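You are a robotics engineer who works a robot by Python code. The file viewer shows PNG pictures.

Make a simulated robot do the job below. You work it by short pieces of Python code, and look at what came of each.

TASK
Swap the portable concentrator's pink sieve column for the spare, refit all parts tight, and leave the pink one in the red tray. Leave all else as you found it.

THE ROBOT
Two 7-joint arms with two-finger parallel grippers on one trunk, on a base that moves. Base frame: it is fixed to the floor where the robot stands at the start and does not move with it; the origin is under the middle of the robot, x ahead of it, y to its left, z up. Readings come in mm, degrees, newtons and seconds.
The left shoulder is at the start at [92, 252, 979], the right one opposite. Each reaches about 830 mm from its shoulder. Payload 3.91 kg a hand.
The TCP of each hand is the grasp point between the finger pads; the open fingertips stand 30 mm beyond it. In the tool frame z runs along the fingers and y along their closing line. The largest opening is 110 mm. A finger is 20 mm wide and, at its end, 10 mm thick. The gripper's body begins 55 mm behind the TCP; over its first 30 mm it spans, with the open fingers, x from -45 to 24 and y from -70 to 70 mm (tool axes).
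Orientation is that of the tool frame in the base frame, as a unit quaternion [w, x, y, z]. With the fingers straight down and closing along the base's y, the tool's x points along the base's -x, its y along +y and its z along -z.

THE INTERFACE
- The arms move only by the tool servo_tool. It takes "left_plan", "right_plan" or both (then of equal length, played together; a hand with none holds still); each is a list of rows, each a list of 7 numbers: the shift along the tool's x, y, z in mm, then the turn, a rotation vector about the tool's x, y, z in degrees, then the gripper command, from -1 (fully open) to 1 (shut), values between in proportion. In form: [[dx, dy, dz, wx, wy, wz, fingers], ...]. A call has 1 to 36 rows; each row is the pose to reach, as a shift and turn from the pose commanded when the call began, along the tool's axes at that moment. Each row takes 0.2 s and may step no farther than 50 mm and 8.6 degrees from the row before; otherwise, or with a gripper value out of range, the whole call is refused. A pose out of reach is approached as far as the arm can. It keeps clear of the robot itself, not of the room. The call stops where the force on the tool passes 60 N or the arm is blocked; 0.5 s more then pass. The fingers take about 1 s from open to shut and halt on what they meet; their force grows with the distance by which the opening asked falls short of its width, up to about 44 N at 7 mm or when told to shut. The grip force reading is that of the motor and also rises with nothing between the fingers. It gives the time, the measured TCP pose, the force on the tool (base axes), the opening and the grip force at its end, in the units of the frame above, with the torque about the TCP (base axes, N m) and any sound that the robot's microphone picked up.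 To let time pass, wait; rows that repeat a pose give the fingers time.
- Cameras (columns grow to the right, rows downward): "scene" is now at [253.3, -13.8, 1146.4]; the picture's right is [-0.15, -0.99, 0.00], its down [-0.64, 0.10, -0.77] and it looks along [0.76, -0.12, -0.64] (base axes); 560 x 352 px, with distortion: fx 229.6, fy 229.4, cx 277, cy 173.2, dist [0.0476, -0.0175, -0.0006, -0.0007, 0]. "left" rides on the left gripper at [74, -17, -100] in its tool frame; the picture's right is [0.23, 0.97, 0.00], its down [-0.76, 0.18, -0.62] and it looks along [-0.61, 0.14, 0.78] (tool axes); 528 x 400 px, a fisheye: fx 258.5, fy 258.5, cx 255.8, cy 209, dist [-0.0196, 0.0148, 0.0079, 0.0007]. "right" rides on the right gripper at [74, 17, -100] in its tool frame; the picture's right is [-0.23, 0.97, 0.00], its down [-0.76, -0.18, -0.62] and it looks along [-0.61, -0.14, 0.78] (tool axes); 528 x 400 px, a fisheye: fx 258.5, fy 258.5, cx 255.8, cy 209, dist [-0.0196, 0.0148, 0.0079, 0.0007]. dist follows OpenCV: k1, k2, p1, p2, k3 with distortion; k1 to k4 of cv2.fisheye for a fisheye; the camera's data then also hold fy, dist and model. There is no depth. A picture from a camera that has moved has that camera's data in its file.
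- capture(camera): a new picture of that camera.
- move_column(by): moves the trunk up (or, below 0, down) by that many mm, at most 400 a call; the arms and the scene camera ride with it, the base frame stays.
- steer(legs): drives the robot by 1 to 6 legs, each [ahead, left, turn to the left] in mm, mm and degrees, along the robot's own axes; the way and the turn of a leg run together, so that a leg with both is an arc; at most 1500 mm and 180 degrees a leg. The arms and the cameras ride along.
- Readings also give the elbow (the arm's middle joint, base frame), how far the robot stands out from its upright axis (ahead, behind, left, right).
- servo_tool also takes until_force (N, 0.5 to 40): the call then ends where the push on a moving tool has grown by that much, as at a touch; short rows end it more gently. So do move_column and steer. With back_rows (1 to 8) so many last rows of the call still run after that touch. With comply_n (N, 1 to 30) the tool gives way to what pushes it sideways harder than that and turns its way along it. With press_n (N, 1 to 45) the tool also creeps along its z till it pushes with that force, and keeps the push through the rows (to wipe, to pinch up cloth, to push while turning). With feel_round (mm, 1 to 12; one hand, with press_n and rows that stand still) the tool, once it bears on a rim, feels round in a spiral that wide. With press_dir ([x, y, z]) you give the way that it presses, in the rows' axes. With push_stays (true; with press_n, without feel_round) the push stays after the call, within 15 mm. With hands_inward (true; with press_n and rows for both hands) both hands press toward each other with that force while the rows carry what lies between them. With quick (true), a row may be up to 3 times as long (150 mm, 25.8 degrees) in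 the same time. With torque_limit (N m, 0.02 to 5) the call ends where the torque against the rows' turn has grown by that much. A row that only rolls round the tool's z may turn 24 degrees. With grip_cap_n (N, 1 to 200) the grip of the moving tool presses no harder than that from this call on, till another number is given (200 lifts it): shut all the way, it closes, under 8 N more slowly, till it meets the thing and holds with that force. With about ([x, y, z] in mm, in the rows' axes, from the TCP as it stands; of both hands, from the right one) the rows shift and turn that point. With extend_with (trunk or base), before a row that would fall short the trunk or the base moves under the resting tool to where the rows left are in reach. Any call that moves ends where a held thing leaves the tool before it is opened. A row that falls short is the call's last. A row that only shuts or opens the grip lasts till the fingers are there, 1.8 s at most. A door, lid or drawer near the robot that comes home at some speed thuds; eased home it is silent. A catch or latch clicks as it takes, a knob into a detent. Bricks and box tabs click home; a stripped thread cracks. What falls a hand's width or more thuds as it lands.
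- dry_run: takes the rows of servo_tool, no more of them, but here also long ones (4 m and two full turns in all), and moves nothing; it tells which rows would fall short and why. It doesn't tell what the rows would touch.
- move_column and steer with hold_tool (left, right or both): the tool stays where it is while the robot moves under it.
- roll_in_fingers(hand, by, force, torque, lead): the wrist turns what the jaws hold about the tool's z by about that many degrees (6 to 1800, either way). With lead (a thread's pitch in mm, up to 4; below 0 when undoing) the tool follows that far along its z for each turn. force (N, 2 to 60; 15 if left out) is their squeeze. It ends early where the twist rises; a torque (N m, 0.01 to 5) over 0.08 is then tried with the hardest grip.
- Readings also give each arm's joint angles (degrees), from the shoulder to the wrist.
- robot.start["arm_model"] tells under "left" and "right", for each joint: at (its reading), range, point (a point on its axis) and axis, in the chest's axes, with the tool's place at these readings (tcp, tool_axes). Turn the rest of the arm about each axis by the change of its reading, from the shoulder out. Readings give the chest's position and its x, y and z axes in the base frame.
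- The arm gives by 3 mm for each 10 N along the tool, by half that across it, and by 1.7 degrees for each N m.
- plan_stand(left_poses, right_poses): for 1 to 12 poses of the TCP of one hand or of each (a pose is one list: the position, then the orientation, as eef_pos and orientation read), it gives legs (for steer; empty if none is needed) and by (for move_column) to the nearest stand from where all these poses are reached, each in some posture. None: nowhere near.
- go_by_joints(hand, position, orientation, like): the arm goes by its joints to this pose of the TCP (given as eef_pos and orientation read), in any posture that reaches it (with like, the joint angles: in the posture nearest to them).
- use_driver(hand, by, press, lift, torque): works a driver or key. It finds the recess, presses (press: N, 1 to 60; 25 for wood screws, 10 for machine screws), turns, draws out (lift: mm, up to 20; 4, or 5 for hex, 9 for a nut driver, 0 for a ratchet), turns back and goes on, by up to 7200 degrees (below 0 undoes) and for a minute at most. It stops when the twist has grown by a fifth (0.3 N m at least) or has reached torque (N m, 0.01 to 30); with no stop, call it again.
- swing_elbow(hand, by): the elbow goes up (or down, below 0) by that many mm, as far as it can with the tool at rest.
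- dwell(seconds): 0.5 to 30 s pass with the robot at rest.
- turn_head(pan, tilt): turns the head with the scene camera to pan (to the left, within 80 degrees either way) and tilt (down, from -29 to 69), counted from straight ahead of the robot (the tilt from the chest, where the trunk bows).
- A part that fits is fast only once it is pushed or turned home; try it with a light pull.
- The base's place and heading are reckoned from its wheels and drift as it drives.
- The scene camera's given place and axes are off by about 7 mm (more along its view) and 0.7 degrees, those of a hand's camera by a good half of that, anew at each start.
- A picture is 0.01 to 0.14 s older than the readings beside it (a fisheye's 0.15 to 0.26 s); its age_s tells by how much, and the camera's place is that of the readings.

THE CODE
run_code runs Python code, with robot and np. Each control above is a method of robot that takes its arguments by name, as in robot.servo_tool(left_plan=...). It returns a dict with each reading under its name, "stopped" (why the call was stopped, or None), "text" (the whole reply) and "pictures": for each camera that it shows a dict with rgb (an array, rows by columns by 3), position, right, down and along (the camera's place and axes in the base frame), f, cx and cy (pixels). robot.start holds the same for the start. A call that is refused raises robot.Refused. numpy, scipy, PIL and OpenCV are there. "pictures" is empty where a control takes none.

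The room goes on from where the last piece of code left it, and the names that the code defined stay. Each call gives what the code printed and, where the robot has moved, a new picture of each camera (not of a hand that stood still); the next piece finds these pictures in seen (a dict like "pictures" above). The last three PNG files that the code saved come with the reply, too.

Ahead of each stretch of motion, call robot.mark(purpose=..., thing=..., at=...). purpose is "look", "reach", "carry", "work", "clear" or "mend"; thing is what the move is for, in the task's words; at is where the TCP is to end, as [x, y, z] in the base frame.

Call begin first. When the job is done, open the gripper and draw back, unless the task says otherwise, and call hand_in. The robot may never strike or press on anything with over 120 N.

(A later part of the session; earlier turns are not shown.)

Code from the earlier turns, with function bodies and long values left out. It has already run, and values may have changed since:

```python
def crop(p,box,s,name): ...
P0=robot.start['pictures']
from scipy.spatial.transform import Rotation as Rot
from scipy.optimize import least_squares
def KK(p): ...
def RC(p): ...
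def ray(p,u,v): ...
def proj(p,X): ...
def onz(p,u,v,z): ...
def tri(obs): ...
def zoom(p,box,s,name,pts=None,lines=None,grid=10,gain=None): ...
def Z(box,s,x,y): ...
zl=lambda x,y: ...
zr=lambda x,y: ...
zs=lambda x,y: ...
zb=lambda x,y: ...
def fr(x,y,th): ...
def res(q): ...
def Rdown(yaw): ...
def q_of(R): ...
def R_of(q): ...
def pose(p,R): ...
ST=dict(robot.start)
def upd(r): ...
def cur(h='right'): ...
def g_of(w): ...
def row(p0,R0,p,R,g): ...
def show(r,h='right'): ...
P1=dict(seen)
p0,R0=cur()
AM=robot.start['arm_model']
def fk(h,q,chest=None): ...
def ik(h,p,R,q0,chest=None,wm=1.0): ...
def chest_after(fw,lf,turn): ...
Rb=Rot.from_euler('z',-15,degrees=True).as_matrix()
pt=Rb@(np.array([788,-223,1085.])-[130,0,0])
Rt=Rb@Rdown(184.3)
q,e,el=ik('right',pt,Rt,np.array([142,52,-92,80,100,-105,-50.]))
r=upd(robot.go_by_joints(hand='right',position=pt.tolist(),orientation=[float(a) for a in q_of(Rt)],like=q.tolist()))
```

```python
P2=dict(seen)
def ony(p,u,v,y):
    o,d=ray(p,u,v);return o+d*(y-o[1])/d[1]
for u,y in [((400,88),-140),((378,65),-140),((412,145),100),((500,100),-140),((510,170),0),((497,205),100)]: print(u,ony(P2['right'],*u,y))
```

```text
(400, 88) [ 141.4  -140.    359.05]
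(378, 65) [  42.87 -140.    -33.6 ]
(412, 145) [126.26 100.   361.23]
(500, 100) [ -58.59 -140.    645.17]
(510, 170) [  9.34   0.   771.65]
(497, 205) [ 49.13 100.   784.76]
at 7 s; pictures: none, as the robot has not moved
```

```python
robot.mark(purpose='reach',thing="concentrator's cover",at=[791,-223,985])
r=upd(robot.steer(legs=[[131,-17,15]]));show(r);print(r['robot x, y, heading'])
robot.mark(purpose='look',thing="concentrator",at=list(r['right_eef_pos']))
r=upd(robot.turn_head(pan=-34,tilt=42));print(r['text'])
```

```text
t 9.1 stop: None | p [ 791.  -223.  1085.1] yaw 184.2 z [-0.003, -0.003, -1.0] | F [-0.1, 0.6, -0.2] T [-0.03, -0.03, -0.01] w 110.0 gf 0.2 
  q [147.3, 46.9, -94.3, 69.5, 101.3, -109.4, -55.5] elb [546.7, -381.7, 1171.5]
[130.3, -0.5, 15.2]
time_s: 10.4
left_eef_pos: [621.3, 151.8, 1167.7]
left_orientation: [-0.001, -0.131, 0.991, 0.0]
left_ft_force: [-0.2, -0.6, -0.4]
left_torque: [-0.02, 0.01, -0.04]
left_gripper_width: 110.1
left_finger_force: 0.1
left_joint angles: [148.6, 6.2, -76.5, 64.6, 108.7, -115.0, 65.8]
left_elbow: [425.2, 346.5, 1219.5]
right_eef_pos: [790.3, -222.8, 1085.1]
right_orientation: [0.002, 0.733, -0.681, 0.001]
right_ft_force: [0.3, 0.1, -0.1]
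right_torque: [0.01, 0.03, 0.04]
right_gripper_width: 110.0
right_finger_force: 0.1
right_joint angles: [147.3, 46.9, -94.3, 69.5, 101.3, -109.4, -55.5]
right_elbow: [546.7, -381.7, 1171.5]
trunk travel left (down, up): [-328.0, 187.0]
robot x, y, heading: [130.6, -0.4, 15.2]
stands out: [649.0, 311.0, 334.0, 540.0]
chest position: [191.2, 15.7, 1074.6]
chest axes: [[0.8184, 0.2188, -0.5314], [-0.2583, 0.9661, 0.0], [0.5134, 0.1373, 0.8471]]
head pan, tilt: [-33.9, 41.9]
at 10 s; pictures: scene, right, left
```

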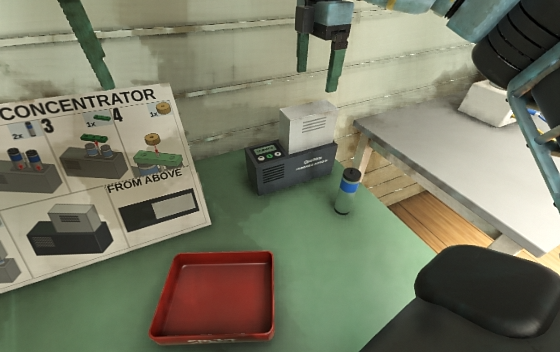

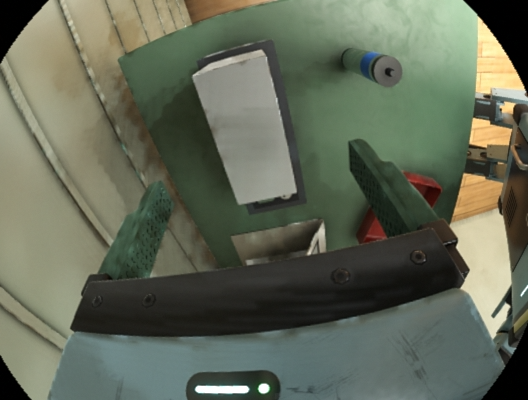

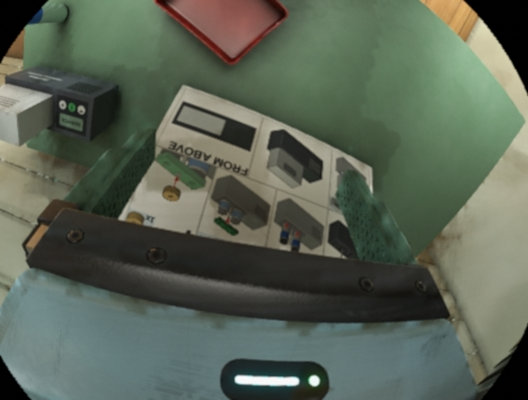

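```python
P3=dict(seen)
zoom(P3['right'],(170,25,330,225),6,'a.png')
zoom(P3['scene'],(235,90,375,225),8,'b.png')
zoom(P3['right'],(120,120,400,260),5,'c.png')
```

```text
at 10 s; pictures: a.png, b.png, c.png
```

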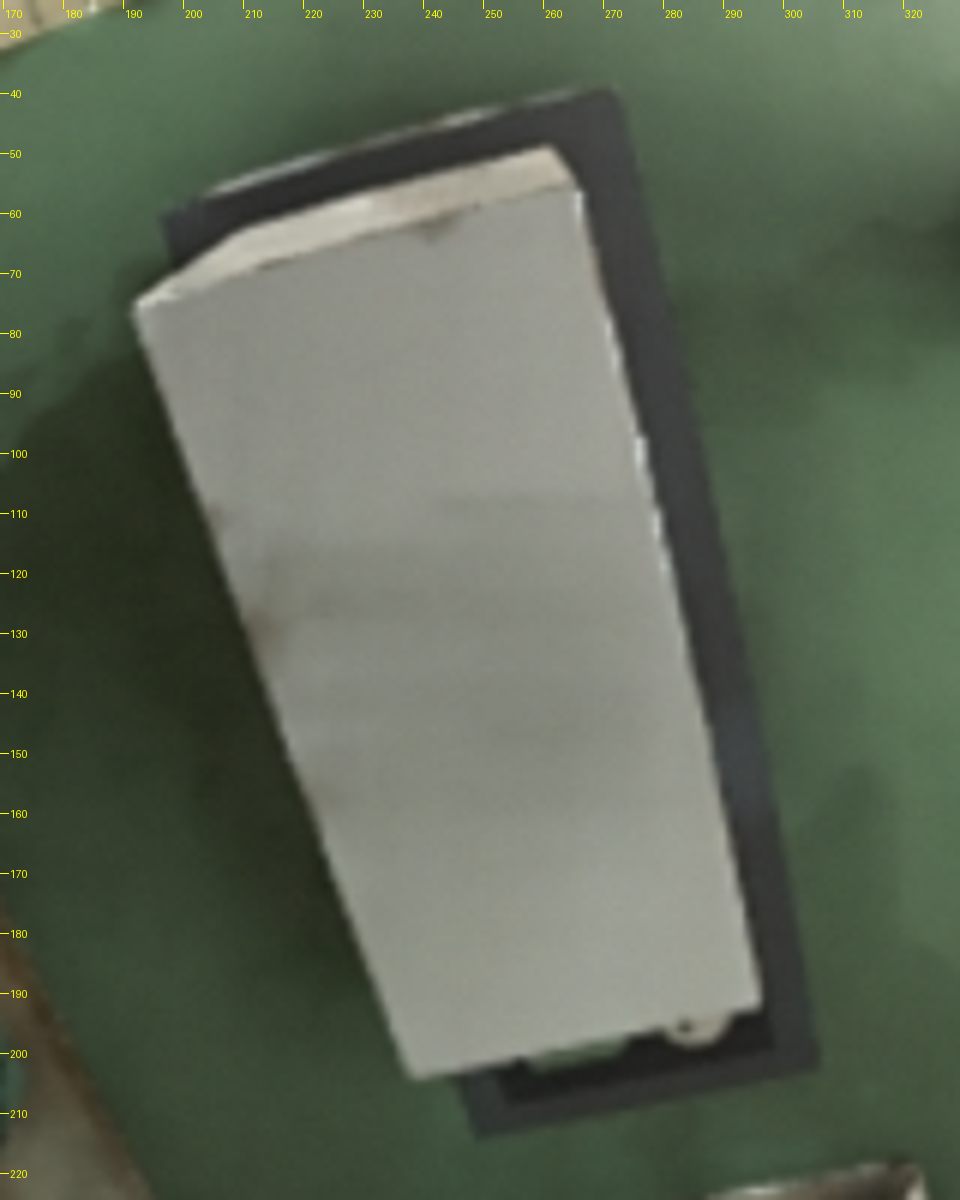

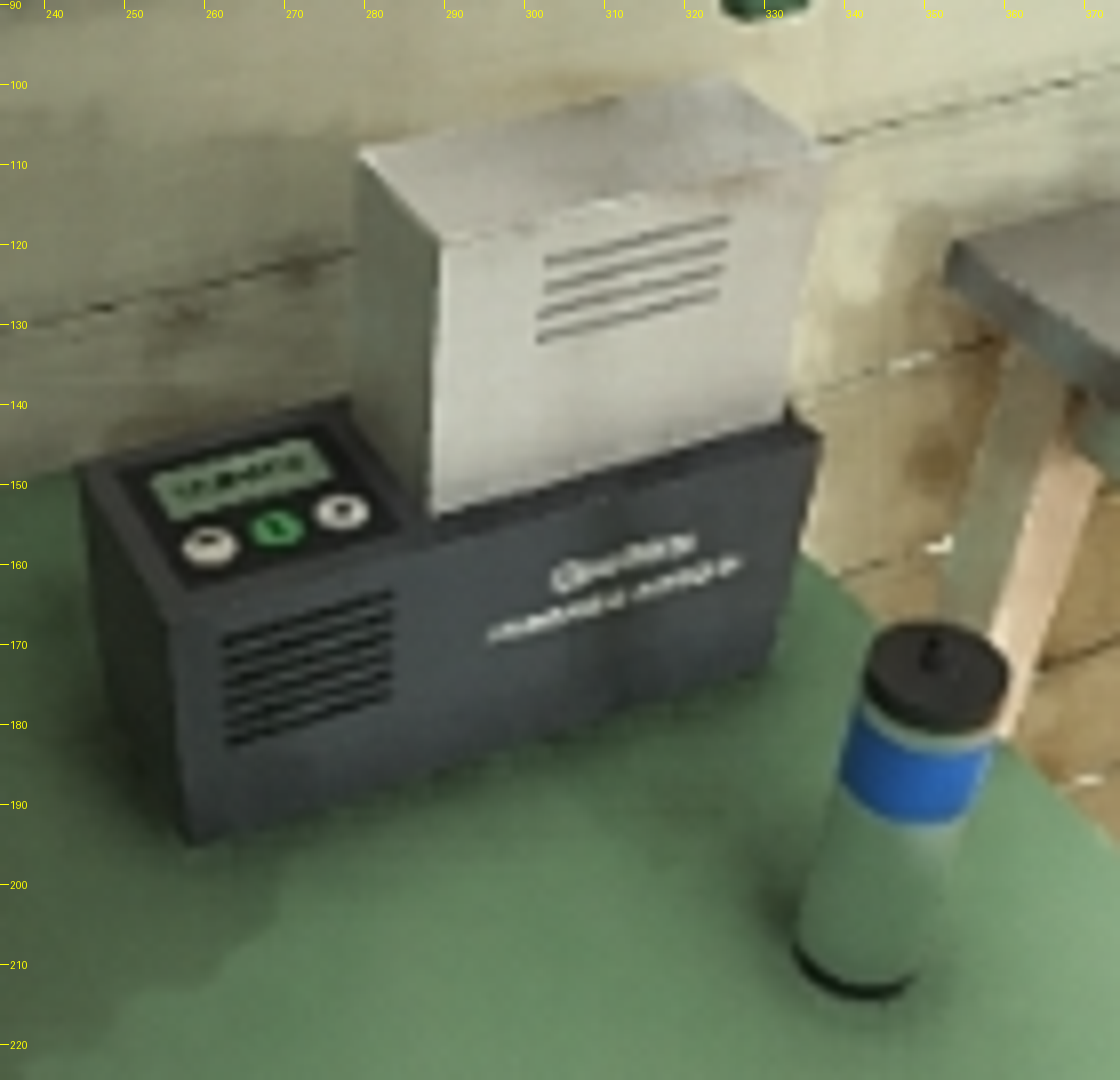

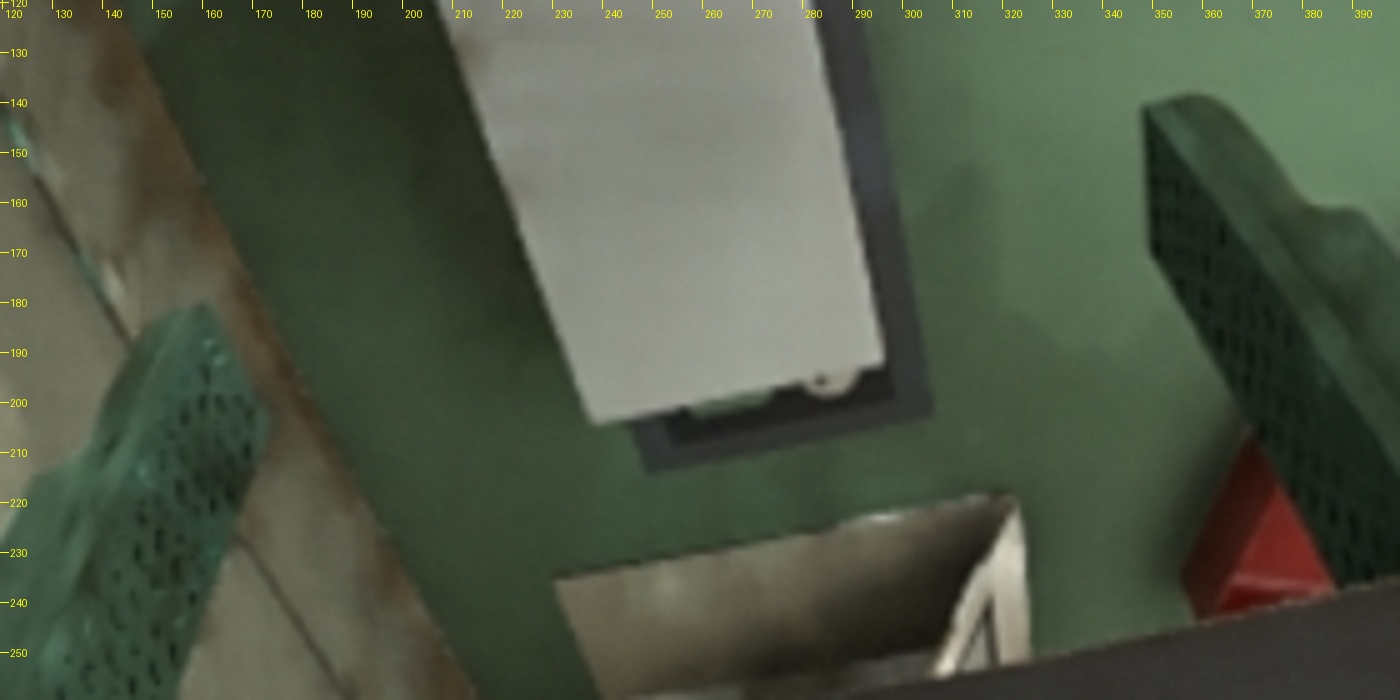

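```python
PIC={}  # name -> (picture, camera, early?)
for n,P in [('0',P0),('1',P1),('2',P2),('3',P3)]:
    for c in P: PIC[c[0]+n]=(P[c],c,n in '012')
OBS=[]  # (pic, point name, u, v, sigma)
def add(pic,box,s,d,sig=0.6):
    for k,(x,y) in d.items(): OBS.append((pic,k,*Z(box,s,x,y),sig))
# body: B + L/R + F/B + 0/1 ; cover: C...
add('s0',(250,50),7,dict(BLF0=(168,718),BRF0=(702,650),BLB0=(122,622),BLF1=(162,482),BRF1=(768,420),BLB1=(112,387),CLF0=(402,442),CRF0=(735,403),CLB0=(355,370),CLF1=(427,158),CRF1=(788,135),CLB1=(373,108),sp=(830,553)),0.8)
add('s3',(235,90),8,dict(BLF0=(187,848),BRF0=(768,668),BLF1=(170,622),BRF1=(822,436),BLB1=(76,467),CLF0=(430,520),CRF0=(783,420),CLF1=(441,243),CRF1=(828,158),CLB1=(358,150),CRB1=(722,78),sp=(936,668)),0.7)
add('r3',(170,25),6,dict(BRF1=(617,84),BRB1=(160,217),BLF1=(821,1068),BLB1=(476,1140),CRF0=(553,146),CRB0=(240,231),CRF1=(581,186),CRB1=(131,308),CLF1=(764,1007),CLB1=(411,1081)),0.5)
add('l0',(20,20),4,dict(BLF0=(617,710),sp=(113,582),card=(897,673),glint=(1086,538)),0.8)
add('r0',(300,60),5,dict(card=(832,708),glint=(985,524)),0.7)
add('s0',(140,160),7,dict(card=(597,68),glint=(380,250)),0.7)
TOOLCAM=dict(P3['right']);TOOLCAM.update(position=np.array([74,17,-100.]))
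_p,_R=cur();_M=_R.T@RC(P3['right']);print(_M.T,_R.T@(P3['right']['position']-_p))
TOOLCAM.update(right=_M[:,0],down=_M[:,1],along=_M[:,2])
for u in [(1144,105),(1150,250),(207,306),(270,425)]:
    o,d=ray(TOOLCAM,*Z((120,120),5,*u));print(o+d*(30-o[2])/d[2])
zoom(P3['left'],(0,0,200,160),6,'a.png')
zoom(P3['right'],(330,35,420,100),10,'b.png')
zoom(P2['right'],(140,150,290,285),7,'c.png')
```

```text
[[-0.23  0.97 -0.  ]
 [-0.76 -0.18 -0.62]
 [-0.61 -0.14  0.78]] [  73.1    18.15 -101.17]
[ 9.15 55.59 30.  ]
[-10.3   55.54  30.  ]
[  8.07 -58.8   30.  ]
[-11.27 -58.33  30.  ]
at 10 s; pictures: a.png, b.png, c.png
```

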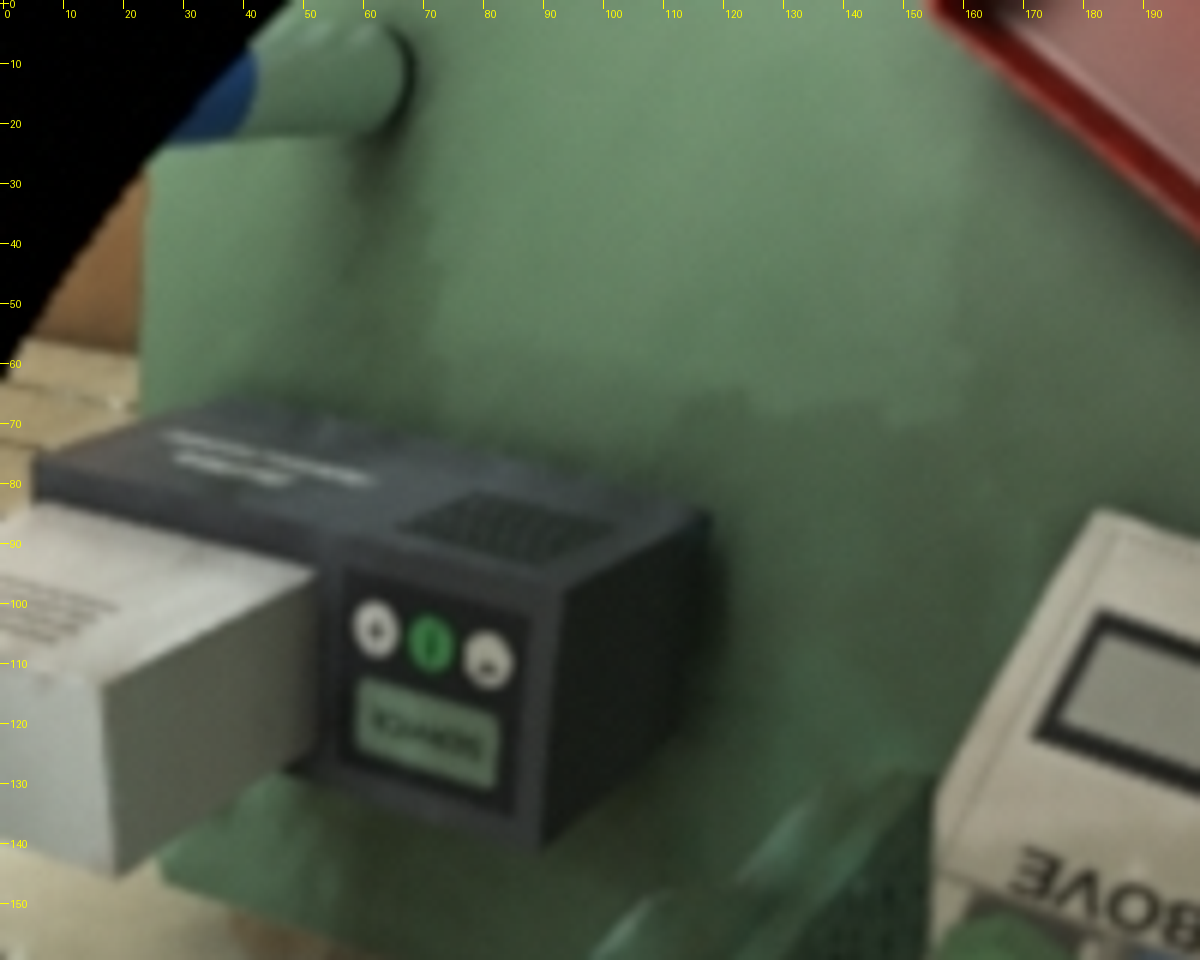

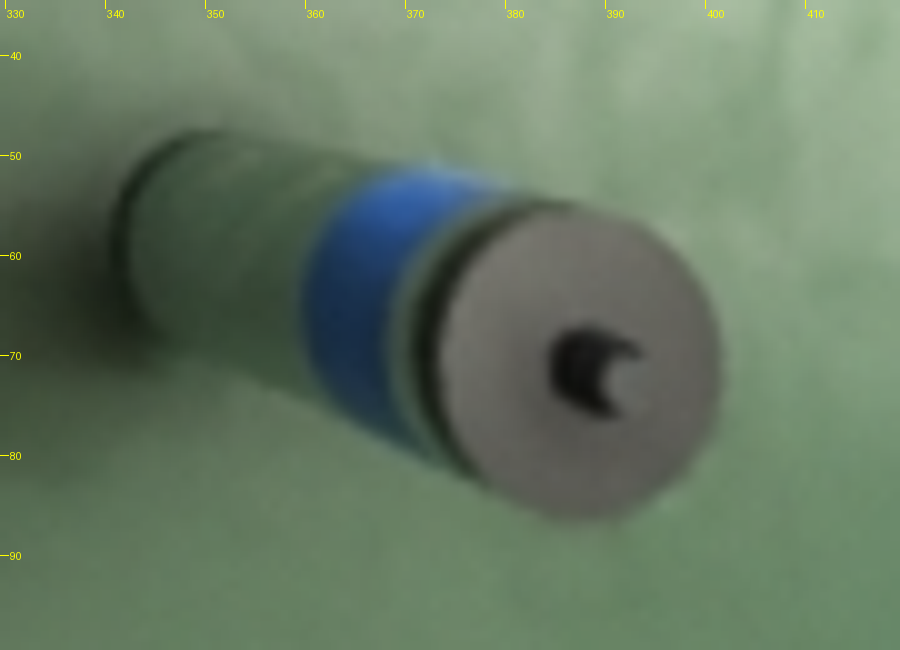

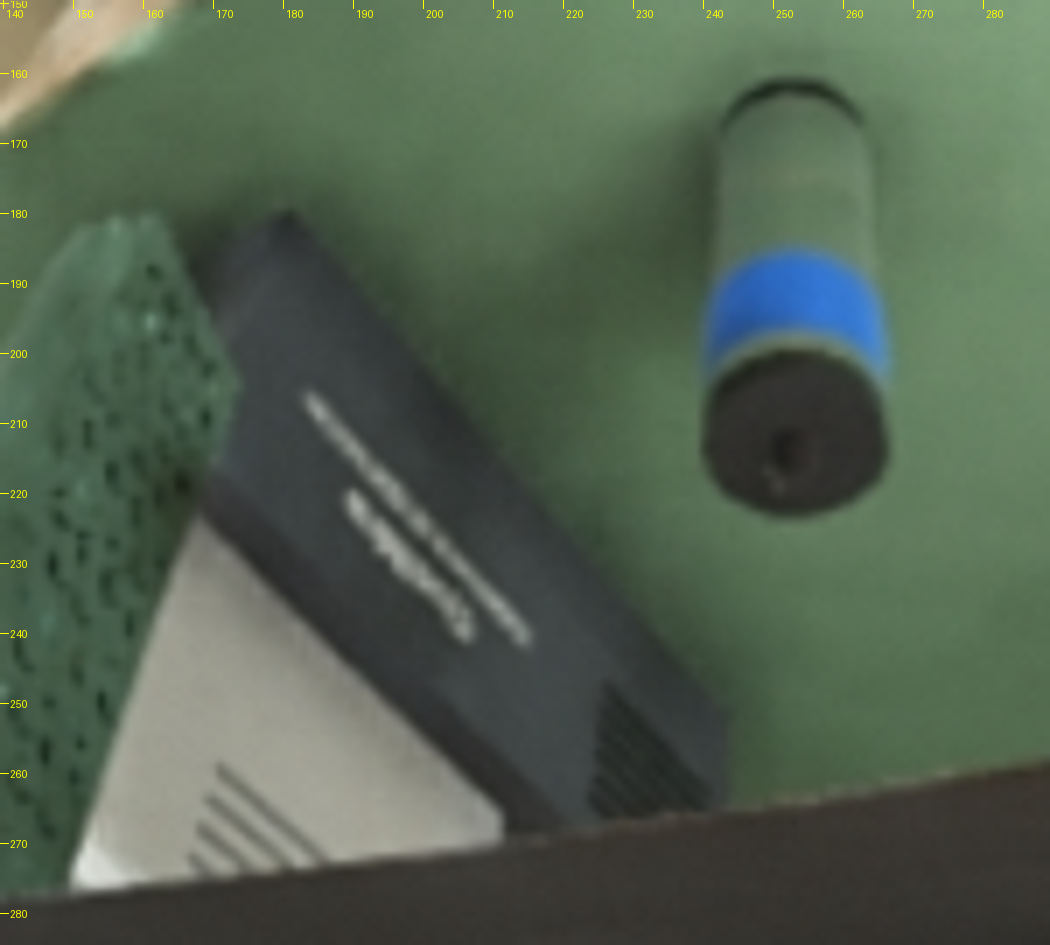

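```python
add('l3',(0,0),6,dict(BLF0=(712,512),BLF1=(565,590),BLB1=(540,852),BRF1=(35,457),CLF0=(318,570),CRF0=(45,502),CLF1=(104,688),CLB1=(116,880),card=(1099,509)),0.7)
add('r3',(330,35),10,dict(sp=(582,365)),0.5)
add('r2',(140,150),7,dict(sp=(795,443),BRF0=(291,207),BLF0=(732,712),CRF0=(201,512),CLF0=(501,810)),0.7)
FING=[((10,55,30),Z((120,120),5,1144,105)),((-10,55,30),Z((120,120),5,1150,250)),((10,-55,30),Z((120,120),5,207,304)),((-10,-55,30),Z((120,120),5,270,425))]
def corr(p,d,e=None,b=None):
    Rc=RC(p);pos=np.array(p['position'])+Rc@d[:3];Rc=Rc@Rot.from_rotvec(np.radians(d[3:6])).as_matrix()
    if e is not None: pos=pos+e[:3];Rc=Rot.from_rotvec(np.radians(e[3:])).as_matrix()@Rc
    if b is not None: Rb=Rot.from_euler('z',b[2],degrees=True).as_matrix();pos=Rb@pos+[b[0],b[1],0];Rc=Rb@Rc
    o=dict(p);o.update(position=pos,right=Rc[:,0],down=Rc[:,1],along=Rc[:,2]);return o
G=dict(x=791,y=-223,th=4.3,zt=803,zb=900,zc=991,w=77,aL=150,aR=69,cl=61,cw=27.5)
FREE=dict(sp=np.array([630,-255,925.]),card=np.array([691,42,803.]),glint=np.array([604,100,809.]))
GP={}
def W(a,b,z,g=None):
    # a: toward the wall (across), b: to the left (along the body)
    g=g or G;t=np.radians(g['th']);return np.array([g['x']+a*np.cos(t)-b*np.sin(t),g['y']+a*np.sin(t)+b*np.cos(t),z])
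MODEL={}
def mp(k,g,fr):
    if k in fr: return fr[k]
    if k in MODEL: return MODEL[k](g)
    sa=1 if k[2]=='B' else -1
    if k[0]=='B': return W(sa*g['w']/2,g['aL'] if k[1]=='L' else -g['aR'],g['zb'] if k[3]=='1' else g['zt'],g)
    return W(sa*g['cw'],g['cl']*(1 if k[1]=='L' else -1),g['zc'] if k[3]=='1' else g['zb'],g)
CAL={c:np.zeros(6) for c in('scene','right','left')};PE={}
def BA(verbose=True):
    pics=sorted({o[0] for o in OBS});gk=list(G);fk_=list(FREE)
    def un(x):
        i=len(gk);g=dict(zip(gk,x[:i]));fr={k:x[i+3*j:i+3*j+3] for j,k in enumerate(fk_)};i+=3*len(fk_)
        cal={c:x[i+6*j:i+6*j+6] for j,c in enumerate(CAL)};i+=18;b=x[i:i+3];i+=3
        return g,fr,cal,b,{k:x[i+6*j:i+6*j+6] for j,k in enumerate(pics)}
    def f(x,det=False):
        g,fr,cal,b,pe=un(x);o=[];D={}
        for k in pics:
            p,c,early=PIC[k];pc=corr(p,cal[c],pe[k],b if early else None);ob=[a for a in OBS if a[0]==k]
            e=proj(pc,[mp(a[1],g,fr) for a in ob])-np.array([a[2:4] for a in ob]);D[k]={a[1]:np.round(v,1).tolist() for a,v in zip(ob,e)}
            o+=[(e/np.array([[a[4]] for a in ob])).ravel(),pe[k]/[.8,.8,.8,.12,.12,.12]]
        e=proj(corr(TOOLCAM,cal['right']),[a for a,_ in FING])-np.array([u for _,u in FING]);D['fing']=np.round(e,1).tolist();o.append(e.ravel()/1.0)
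        o+=[cal['scene']/[4,4,6,.4,.4,.4],cal['right']/[2.3,2.3,3.5,.25,.25,.25],cal['left']/[2.3,2.3,3.5,.25,.25,.25],b/[4,4,.5],[(g[k]-v)/s for k,(v,s) in GP.items()]]
        return D if det else np.concatenate(o)
    x0=np.concatenate([list(G.values())]+list(FREE.values())+list(CAL.values())+[np.zeros(3+6*len(pics))])
    r=least_squares(f,x0,loss='soft_l1',f_scale=2);g,fr,cal,b,pe=un(r.x)
    G.update(g);FREE.update(fr);CAL.update(cal);PE.update(pe)
    sd=np.sqrt(np.diag(np.linalg.pinv(r.jac.T@r.jac)))
    print({k:(round(float(v),1),round(float(s),1)) for (k,v),s in zip(g.items(),sd)});print(fr);print(cal,b,r.cost)
    if verbose:
        for k,v in f(r.x,True).items():print(k,v)
BA()
```

```text
{'x': (792.7, 0.9), 'y': (-217.8, 1.0), 'th': (5.3, 0.2), 'zt': (807.9, 2.4), 'zb': (902.4, 1.8), 'zc': (993.0, 1.5), 'w': (81.6, 0.7), 'aL': (147.3, 0.8), 'aR': (68.4, 0.7), 'cl': (60.6, 0.4), 'cw': (27.7, 0.2)}
{'sp': array([ 638.7 , -251.42,  918.03]), 'card': array([693.35,  45.6 , 805.1 ]), 'glint': array([607.49, 103.73, 811.66])}
{'scene': array([-0.58, -0.52,  4.8 ,  0.16, -0.01, -0.21]), 'right': array([-0.49, -2.16,  3.53, -0.19,  0.51,  0.41]), 'left': array([ 1.05,  2.74,  4.31, -0.11,  0.21, -0.18])} [1.58 0.91 0.13] 39.64088200527594
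l0 {'BLF0': [0.2, -0.4], 'sp': [0.5, 0.9], 'card': [-0.3, 0.2], 'glint': [-0.0, -0.1]}
l3 {'BLF0': [0.8, -0.4], 'BLF1': [-0.6, 0.0], 'BLB1': [-0.5, -0.1], 'BRF1': [-0.8, 0.3], 'CLF0': [0.4, 0.2], 'CRF0': [0.4, 0.1], 'CLF1': [-0.4, -0.6], 'CLB1': [0.5, 0.1], 'card': [0.2, 0.1]}
r0 {'card': [0.1, -0.5], 'glint': [0.1, 0.3]}
r2 {'sp': [0.4, 0.1], 'BRF0': [0.5, -0.1], 'BLF0': [0.3, 1.2], 'CRF0': [-3.1, -2.3], 'CLF0': [0.4, 0.9]}
r3 {'BRF1': [0.0, 0.9], 'BRB1': [-0.0, -0.6], 'BLF1': [-0.1, 0.2], 'BLB1': [0.2, -0.1], 'CRF0': [0.0, 0.2], 'CRB0': [0.5, -0.1], 'CRF1': [-0.1, -0.2], 'CRB1': [-0.0, 0.4], 'CLF1': [-0.0, -0.1], 'CLB1': [-0.4, -0.1], 'sp': [0.1, -0.4]}
s0 {'BLF0': [-0.2, 0.9], 'BRF0': [0.9, -0.0], 'BLB0': [-0.1, -1.5], 'BLF1': [0.4, 0.5], 'BRF1': [-0.2, -0.3], 'BLB1': [0.3, -0.4], 'CLF0': [0.1, -0.1], 'CRF0': [-1.0, 0.2], 'CLB0': [-0.3, 0.9], 'CLF1': [0.4, 0.3], 'CRF1': [0.7, -0.7], 'CLB1': [-0.2, 0.2], 'sp': [-0.5, -0.1], 'card': [0.2, -0.2], 'glint': [-0.0, 0.2]}
s3 {'BLF0': [0.2, 0.5], 'BRF0': [0.5, -0.3], 'BLF1': [0.0, -0.2], 'BRF1': [-0.2, 0.4], 'BLB1': [0.3, -0.5], 'CLF0': [0.0, -0.3], 'CRF0': [-0.9, 0.4], 'CLF1': [0.2, -0.2], 'CRF1': [0.0, -0.4], 'CLB1': [-0.3, 0.4], 'CRB1': [-0.2, -0.1], 'sp': [-0.0, 0.2]}
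fing [[-0.5, -0.4], [-0.4, 1.0], [0.2, -0.8], [0.4, 0.5]]
at 10 s; pictures: none, as the robot has not moved
```

```python
GR={'right':-1.,'left':-1.}
def path_rows(wps,R=None,g=None,h='right',v=35,blend=25,gspan=(0,1),nmin=2,rspan=(0,1)):
    p0,R0=cur(h);R=R0 if R is None else R;g0=GR[h];g=g0 if g is None else g
    P=[p0]+[np.array(w,float) for w in wps];pts=[P[0]]
    for i in range(1,len(P)-1):
        a,b,c=P[i-1],P[i],P[i+1];la,lc=np.linalg.norm(b-a),np.linalg.norm(c-b);d=min(blend,la/2,lc/2)
        s,e=b+(a-b)/la*d,b+(c-b)/lc*d
        pts+=[(1-t)**2*s+2*t*(1-t)*b+t*t*e for t in np.linspace(0,1,12)]
    pts.append(P[-1]);pts=np.array(pts);s=np.r_[0,np.cumsum(np.linalg.norm(np.diff(pts,axis=0),axis=1)+1e-9)]
    rv=Rot.from_matrix(R0.T@R).as_rotvec();ang=np.degrees(np.linalg.norm(rv))
    n=max(nmin,int(np.ceil(max(s[-1]/v,ang/7.5/(rspan[1]-rspan[0]))))+2)
    w=np.minimum(1,np.minimum(np.arange(1,n+1),np.arange(n,0,-1))/3);f=np.cumsum(w)/w.sum()
    sp=lambda t,a:float(np.clip((t-a[0])/(a[1]-a[0]),0,1))
    return [row(p0,R0,[np.interp(t*s[-1],s,pts[:,k]) for k in range(3)],R0@Rot.from_rotvec(rv*sp(t,rspan)).as_matrix(),float(np.clip(g0+(g-g0)*sp(t,gspan),-1,1))) for t in f]
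def run(rows,h='right',**kw):
    r=upd(robot.servo_tool(**{h+'_plan':rows},**kw));GR[h]=rows[-1][6];show(r,h);return r
def go(wps,R=None,g=None,h='right',v=35,blend=25,gspan=(0,1),rspan=(0,1),**kw): return run(path_rows(wps,R,g,h,v,blend,gspan,rspan=rspan),h,**kw)
def mark(pu,th,at): robot.mark(purpose=pu,thing=th,at=[float(a) for a in at])
def cam(p,c='right'): return corr(p,CAL[c])
RW=Rdown(180+G['th'])
mark('reach',"concentrator's cover",W(0,0,982))
r=go([W(0,0,1040),W(0,0,982)],RW,g_of(78),v=25,until_force=None) if False else go([W(0,0,1040),W(0,0,982)],RW,g_of(78),v=25)
```

```text
t 12.4 stop: None | p [ 792.6 -218.1  984. ] yaw 185.3 z [-0.0, 0.003, -1.0] | F [0.6, 0.3, -0.3] T [0.02, 0.02, 0.02] w 77.0 gf 0.1 
  q [138.2, 51.8, -96.2, 78.9, 98.6, -98.1, -53.2] elb [549.0, -404.4, 1127.6]
  > right joints allow a turn about the tool's z of: [220.0, -120.0]
at 12 s; pictures: scene, right
```

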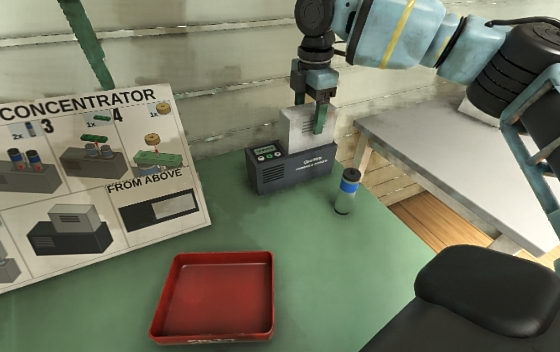

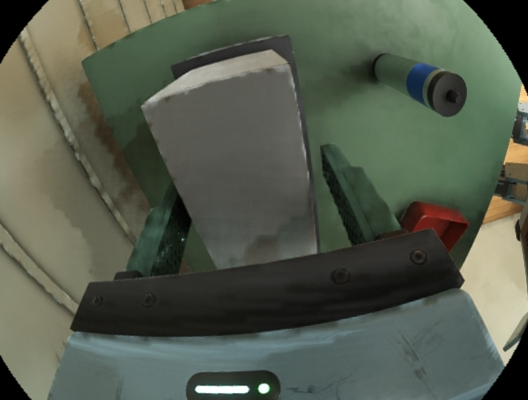

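```python
P4=dict(seen);PIC['r4']=(P4['right'],'right',False)
_p,_R=cur();print(_R.T@(P4['right']['position']-_p),(_R.T@RC(P4['right'])).T.round(4).tolist())
names=['BRF1','BRB1','CRF0','CRB0','CRF1','CRB1','sp']
zoom(cam(P4['right']),(130,20,330,130),6,'a.png',pts=[mp(k,G,FREE) for k in names])
zoom(cam(P4['right']),(360,40,480,130),8,'b.png',pts=[mp(k,G,FREE) for k in names])
```

```text
[  73.86   15.96 -100.81] [[-0.2257, 0.9742, 0.0002], [-0.7617, -0.1763, -0.6234], [-0.6073, -0.1409, 0.7818]]
at 12 s; pictures: a.png, b.png
```

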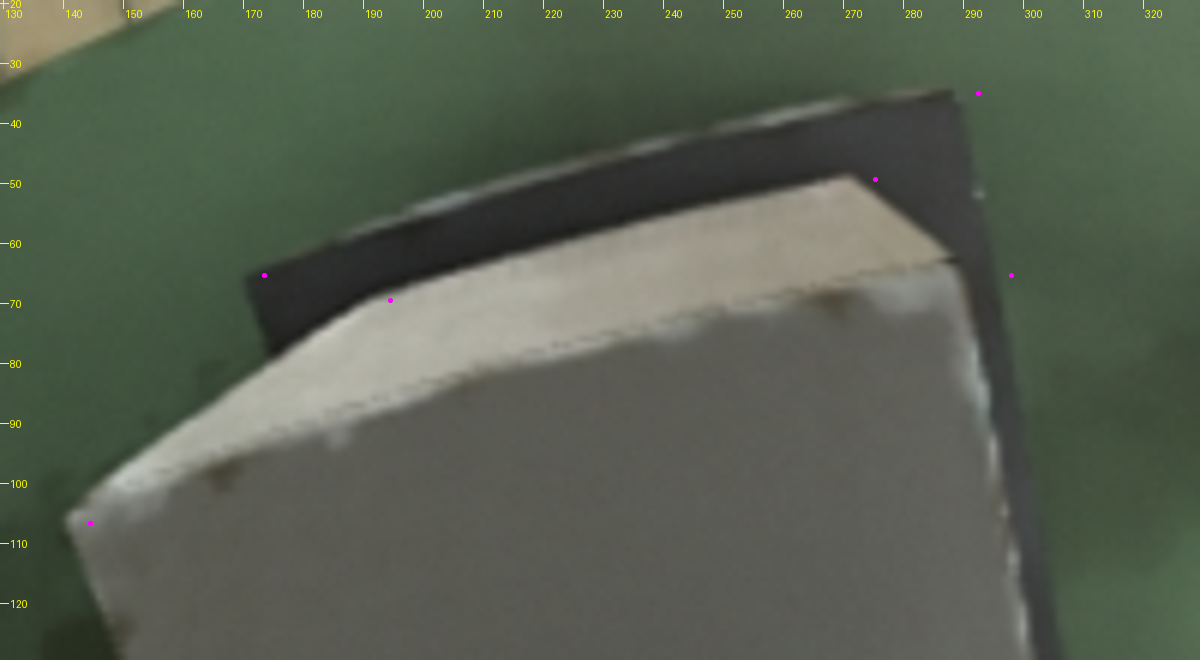

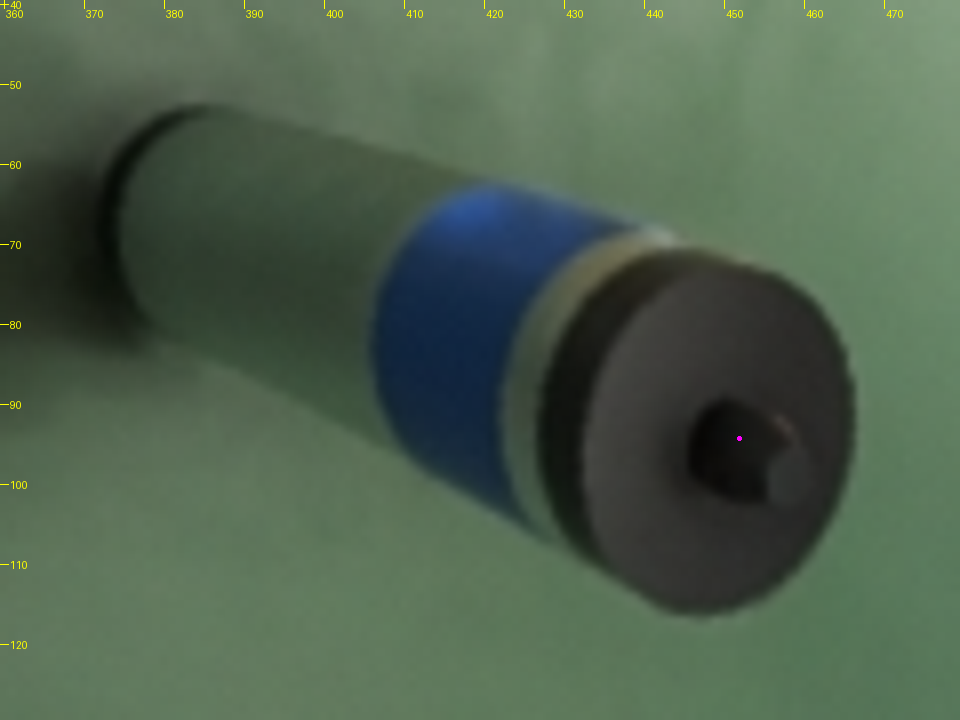

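```python
for i in range(2):
    c=robot.capture(camera='right');print(c['text'] if i==0 else '');print(c['pictures']['right']['position'],P4['right']['position'],c['pictures']['right']['along'].tolist(),P4['right']['along'].tolist())
print(r['pictures'].keys())
```

```text
taken
[ 783.5 -293.4 1084.6] [ 783.5 -293.4 1084.6] [0.0844, 0.6199, -0.7801] [0.0844, 0.6199, -0.7801]

[ 783.5 -293.4 1084.6] [ 783.5 -293.4 1084.6] [0.0844, 0.6199, -0.7801] [0.0844, 0.6199, -0.7801]
dict_keys([])
at 12 s; pictures: none, as the robot has not moved
```

```python
MN=np.array([[-0.2285,0.9735,0.0],[-0.7605,-0.1785,-0.6243],[-0.6078,-0.1427,0.7812]]).T
u_,s_,v_=np.linalg.svd(MN);MN=u_@v_
TOOLCAM.update(right=MN[:,0],down=MN[:,1],along=MN[:,2])
def viatcp(p,tp=None,tR=None):
    if tp is None: tp,tR=cur()
    pos=0.8*(np.array(tp)+tR@np.array([74,17,-100.]))+0.2*np.array(p['position'])
    u,s,v=np.linalg.svd(tR@MN+RC(p));M=u@v
    o=dict(p);o.update(position=pos,right=M[:,0],down=M[:,1],along=M[:,2]);return o
PIC['r0']=(viatcp(P0['right'],robot.start['right_eef_pos'],R_of(robot.start['right_orientation'])),'right',True)
PIC['r2']=(viatcp(P2['right'],[577.6,-386.2,1085.6],Rdown(169.3)),'right',True)
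PIC['r3']=(viatcp(P3['right'],[790.65,-222.9,1085.1],R_of([0.002,0.733,-0.681,0.001])),'right',False)
PIC['r4']=(viatcp(P4['right']),'right',False)
add('r4',(130,20),6,dict(BRF1=(956,89),BRB1=(243,277),CRF0=(851,174),CRB0=(370,297),CRF1=(960,262),CRB1=(63,516)),0.6)
add('r4',(360,40),8,dict(sp=(724,441)),0.7)
BA()
```

```text
{'x': (793.9, 0.7), 'y': (-218.2, 0.8), 'th': (5.3, 0.2), 'zt': (805.5, 2.0), 'zb': (900.3, 1.5), 'zc': (990.9, 1.2), 'w': (82.1, 0.6), 'aL': (147.9, 0.8), 'aR': (68.6, 0.5), 'cl': (61.0, 0.4), 'cw': (27.8, 0.2)}
{'sp': array([ 639.03, -251.46,  916.48]), 'card': array([694.02,  46.05, 802.77]), 'glint': array([608.09, 104.35, 809.34])}
{'scene': array([-0.99,  0.38,  5.13,  0.11, -0.  , -0.23]), 'right': array([-0.26, -2.1 ,  3.53, -0.17,  0.53,  0.4 ]), 'left': array([ 1.42,  2.34,  5.38, -0.09,  0.24, -0.2 ])} [1.99 1.16 0.09] 41.382623736916734
l0 {'BLF0': [0.2, -0.4], 'sp': [0.5, 0.8], 'card': [-0.2, 0.1], 'glint': [-0.0, -0.1]}
l3 {'BLF0': [0.7, -0.4], 'BLF1': [-0.6, 0.1], 'BLB1': [-0.6, 0.1], 'BRF1': [-0.8, 0.2], 'CLF0': [0.5, 0.3], 'CRF0': [0.2, 0.1], 'CLF1': [-0.3, -0.6], 'CLB1': [0.7, 0.1], 'card': [0.2, 0.1]}
r0 {'card': [0.1, -0.4], 'glint': [0.1, 0.4]}
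r2 {'sp': [0.4, 0.4], 'BRF0': [0.5, -0.1], 'BLF0': [0.3, 0.9], 'CRF0': [-3.3, -2.5], 'CLF0': [0.4, 0.7]}
r3 {'BRF1': [0.1, 1.0], 'BRB1': [-0.2, -0.4], 'BLF1': [-0.0, 0.2], 'BLB1': [0.2, -0.1], 'CRF0': [-0.2, 0.1], 'CRB0': [0.5, -0.1], 'CRF1': [-0.4, -0.4], 'CRB1': [0.1, 0.2], 'CLF1': [-0.1, -0.2], 'CLB1': [-0.2, -0.2], 'sp': [0.5, 0.1]}
r4 {'BRF1': [-0.0, 0.1], 'BRB1': [0.3, -0.3], 'CRF0': [0.0, 0.1], 'CRB0': [0.1, 0.2], 'CRF1': [0.3, 0.2], 'CRB1': [-0.4, 0.0], 'sp': [-0.3, -0.9]}
s0 {'BLF0': [-0.2, 0.9], 'BRF0': [1.0, -0.1], 'BLB0': [-0.2, -1.6], 'BLF1': [0.3, 0.5], 'BRF1': [-0.1, -0.3], 'BLB1': [0.3, -0.4], 'CLF0': [0.1, -0.2], 'CRF0': [-0.9, 0.2], 'CLB0': [-0.4, 0.9], 'CLF1': [0.3, 0.4], 'CRF1': [0.8, -0.6], 'CLB1': [-0.2, 0.2], 'sp': [-0.5, -0.2], 'card': [0.2, -0.2], 'glint': [0.0, 0.3]}
s3 {'BLF0': [0.2, 0.4], 'BRF0': [0.5, -0.4], 'BLF1': [0.0, -0.2], 'BRF1': [-0.2, 0.4], 'BLB1': [0.3, -0.6], 'CLF0': [-0.0, -0.3], 'CRF0': [-0.9, 0.3], 'CLF1': [0.1, -0.1], 'CRF1': [0.1, -0.4], 'CLB1': [-0.4, 0.5], 'CRB1': [-0.1, 0.0], 'sp': [-0.1, 0.2]}
fing [[-0.6, -0.6], [-0.4, 0.8], [0.2, -0.7], [0.5, 0.7]]
at 12 s; pictures: none, as the robot has not moved
```

```python
OBS[:]=[o for o in OBS if not(o[0]=='r2' and o[1]=='CRF0')]
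def rel(d,g=None,h='right',rz=0):
    return [float(a) for a in cur(h)[1].T@np.array(d,float)]+[0,0,rz,GR[h] if g is None else g]
mark('reach',"concentrator's cover",W(0,0,982))
r=run([rel([1.2,0,0],g_of(66)),rel([1.2,0,0],1)],grip_cap_n=35)
```

```text
t 13.5 stop: None | p [ 794.6 -218.5  982.4] yaw 185.4 z [-0.0, 0.003, -1.0] | F [-0.3, -0.3, -1.2] T [0.01, 0.01, 0.01] w 55.8 gf 35.1 
  q [138.0, 51.5, -96.2, 78.5, 98.6, -98.0, -53.3] elb [549.6, -402.5, 1123.6]
  > right joints allow a turn about the tool's z of: [220.0, -120.0]
  > heard: pop
at 14 s; pictures: scene, right
```

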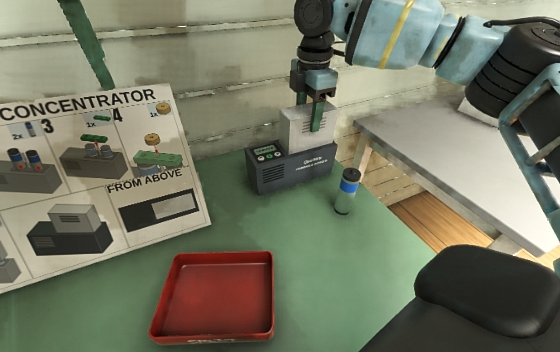

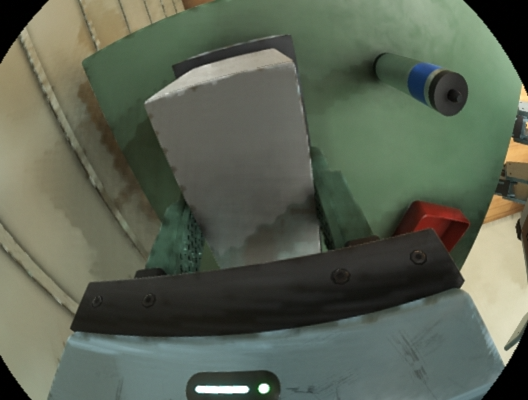

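```python
P5=dict(seen);COVER_HOME=cur()
mark('work',"concentrator's cover",COVER_HOME[0]+[0,0,105])
r=run([rel([0,0,z]) for z in (2,5,9,14,19)],until_force=14)
if r['stopped'] is None and abs(r['right_ft_force'][2])<4:
    r=go([COVER_HOME[0]+[0,0,105]],COVER_HOME[1],v=18)
```

```text
t 15.0 stop: None | p [ 795.1 -217.8  999.8] yaw 185.4 z [0.001, 0.001, -1.0] | F [0.0, 0.5, -1.1] T [0.01, 0.02, 0.0] w 55.8 gf 34.6 
  q [139.3, 50.8, -95.3, 77.3, 99.0, -100.2, -53.6] elb [549.2, -396.3, 1130.6]
  > right joints allow a turn about the tool's z of: [230.0, -110.0]
t 16.8 stop: None | p [ 794.7 -217.2 1088.4] yaw 185.4 z [-0.001, 0.001, -1.0] | F [0.5, -0.6, -1.1] T [0.04, 0.0, 0.02] w 55.8 gf 34.9 
  q [147.0, 45.8, -93.5, 68.1, 101.2, -109.7, -56.7] elb [554.0, -375.1, 1170.9]
  > right joints allow a turn about the tool's z of: [230.0, -110.0]
at 17 s; pictures: scene, right
```

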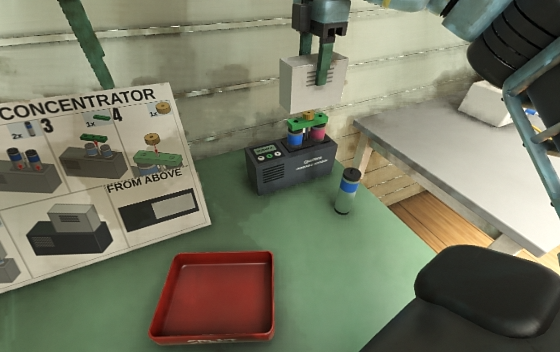

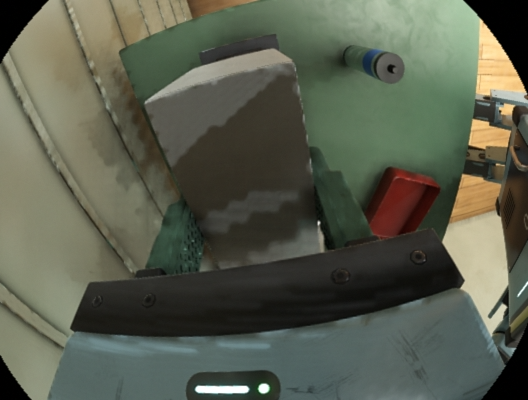

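```python
P6=dict(seen)
zoom(P6['scene'],(260,45,360,165),9,'a.png')
RW=Rdown(180+G['th'])
p0,R0=cur()
for p in [(540,-215,888),(535,-170,888),(660,-130,838),(660,-70,838),(600,-120,838),(530,40,915),(530,20,915),(530,20,1050)]:
    print(p,robot.dry_run(right_plan=[row(p0,R0,(p[0],p[1],1050),RW,1),row(p0,R0,p,RW,1)])['text'],ik('right',np.array(p,float),RW,np.array(ST['right_joint angles'])))
```

```text
(540, -215, 888) every row is in reach (array([114.23,  78.6 , -78.13, 141.7 ,  92.27, -93.78, -17.32]), np.float64(0.03314057577179074), array([ 446.88, -508.45, 1056.53]))
(535, -170, 888) every row is in reach (array([121.16,  69.05, -85.52, 141.65,  92.59, -92.49,  -7.69]), np.float64(0.03308696476588581), array([ 492.26, -475.28, 1063.27]))
(660, -130, 838) every row is in reach (array([117.81,  55.29, -90.95, 113.92,  85.91, -86.89, -21.57]), np.float64(0.006117165105909425), array([ 545.33, -415.92, 1046.77]))
(660, -70, 838) every row is in reach (array([119.79,  45.33, -93.23, 109.73,  86.79, -85.96, -15.78]), np.float64(0.005456583127030118), array([ 574.83, -365.73, 1051.29]))
(600, -120, 838) every row is in reach (array([117.77,  56.63, -91.8 , 125.97,  84.85, -87.02, -10.83]), np.float64(0.010639353641310963), array([ 540.71, -422.29, 1046.65]))
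(530, 40, 915) every row is in reach (array([131.71,  26.28, -92.16, 120.49,  98.46, -87.47,  13.53]), np.float64(0.006841040852356277), array([ 601.03, -260.18, 1114.15]))
(530, 20, 915) every row is in reach (array([131.64,  29.87, -91.98, 123.51,  98.4 , -87.78,  13.  ]), np.float64(0.008187167007131041), array([ 598.29, -280.86, 1112.52]))
(530, 20, 1050) every row is in reach (array([144.31,  28.62, -81.77, 114.88, 115.85, -98.23,   9.25]), np.float64(0.010922561753960253), array([ 579.78, -279.2 , 1183.05]))
at 17 s; pictures: scene, a.png
```

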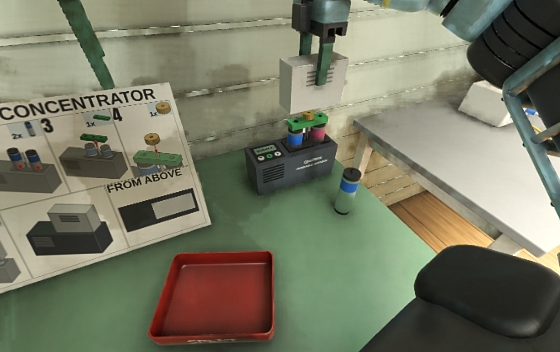

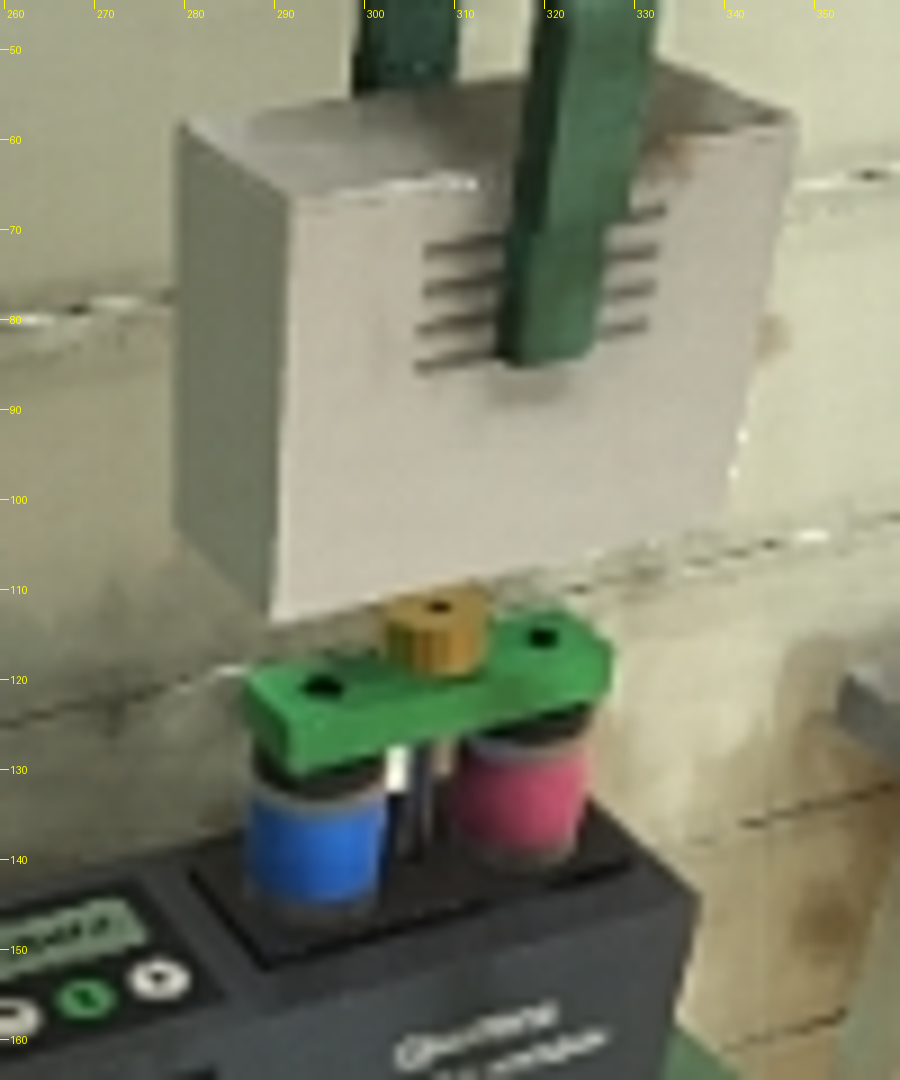

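```python
CP=np.array([552,-180,887.5])
mark('carry',"concentrator's cover",CP)
r=go([(715,-205,1088),(CP[0],CP[1],1045),CP+[0,0,10]],COVER_HOME[1],v=42,blend=55)
r=run([rel([0,0,-z]) for z in (4,7,9,11,13,15,17)],until_force=3)
```

```text
t 19.6 stop: None | p [ 550.3 -181.7  897.5] yaw 185.4 z [-0.0, 0.003, -1.0] | F [0.3, 0.4, -0.7] T [-0.04, 0.03, 0.0] w 55.8 gf 34.9 
  q [134.7, 70.6, -99.0, 138.7, 95.0, -88.7, -12.7] elb [480.4, -477.7, 1090.3]
  > right joints allow a turn about the tool's z of: [180.0, -160.0]
t 21.2 stop: None | p [ 550.7 -180.5  882.7] yaw 185.4 z [-0.0, 0.003, -1.0] | F [-0.4, 0.4, 4.2] T [0.19, 0.14, 0.03] w 55.8 gf 35.0 
  q [132.7, 70.6, -100.0, 138.8, 92.3, -87.2, -12.6] elb [481.1, -480.9, 1084.9]
  > right joints allow a turn about the tool's z of: [180.0, -160.0]
at 21 s; pictures: scene, right
```

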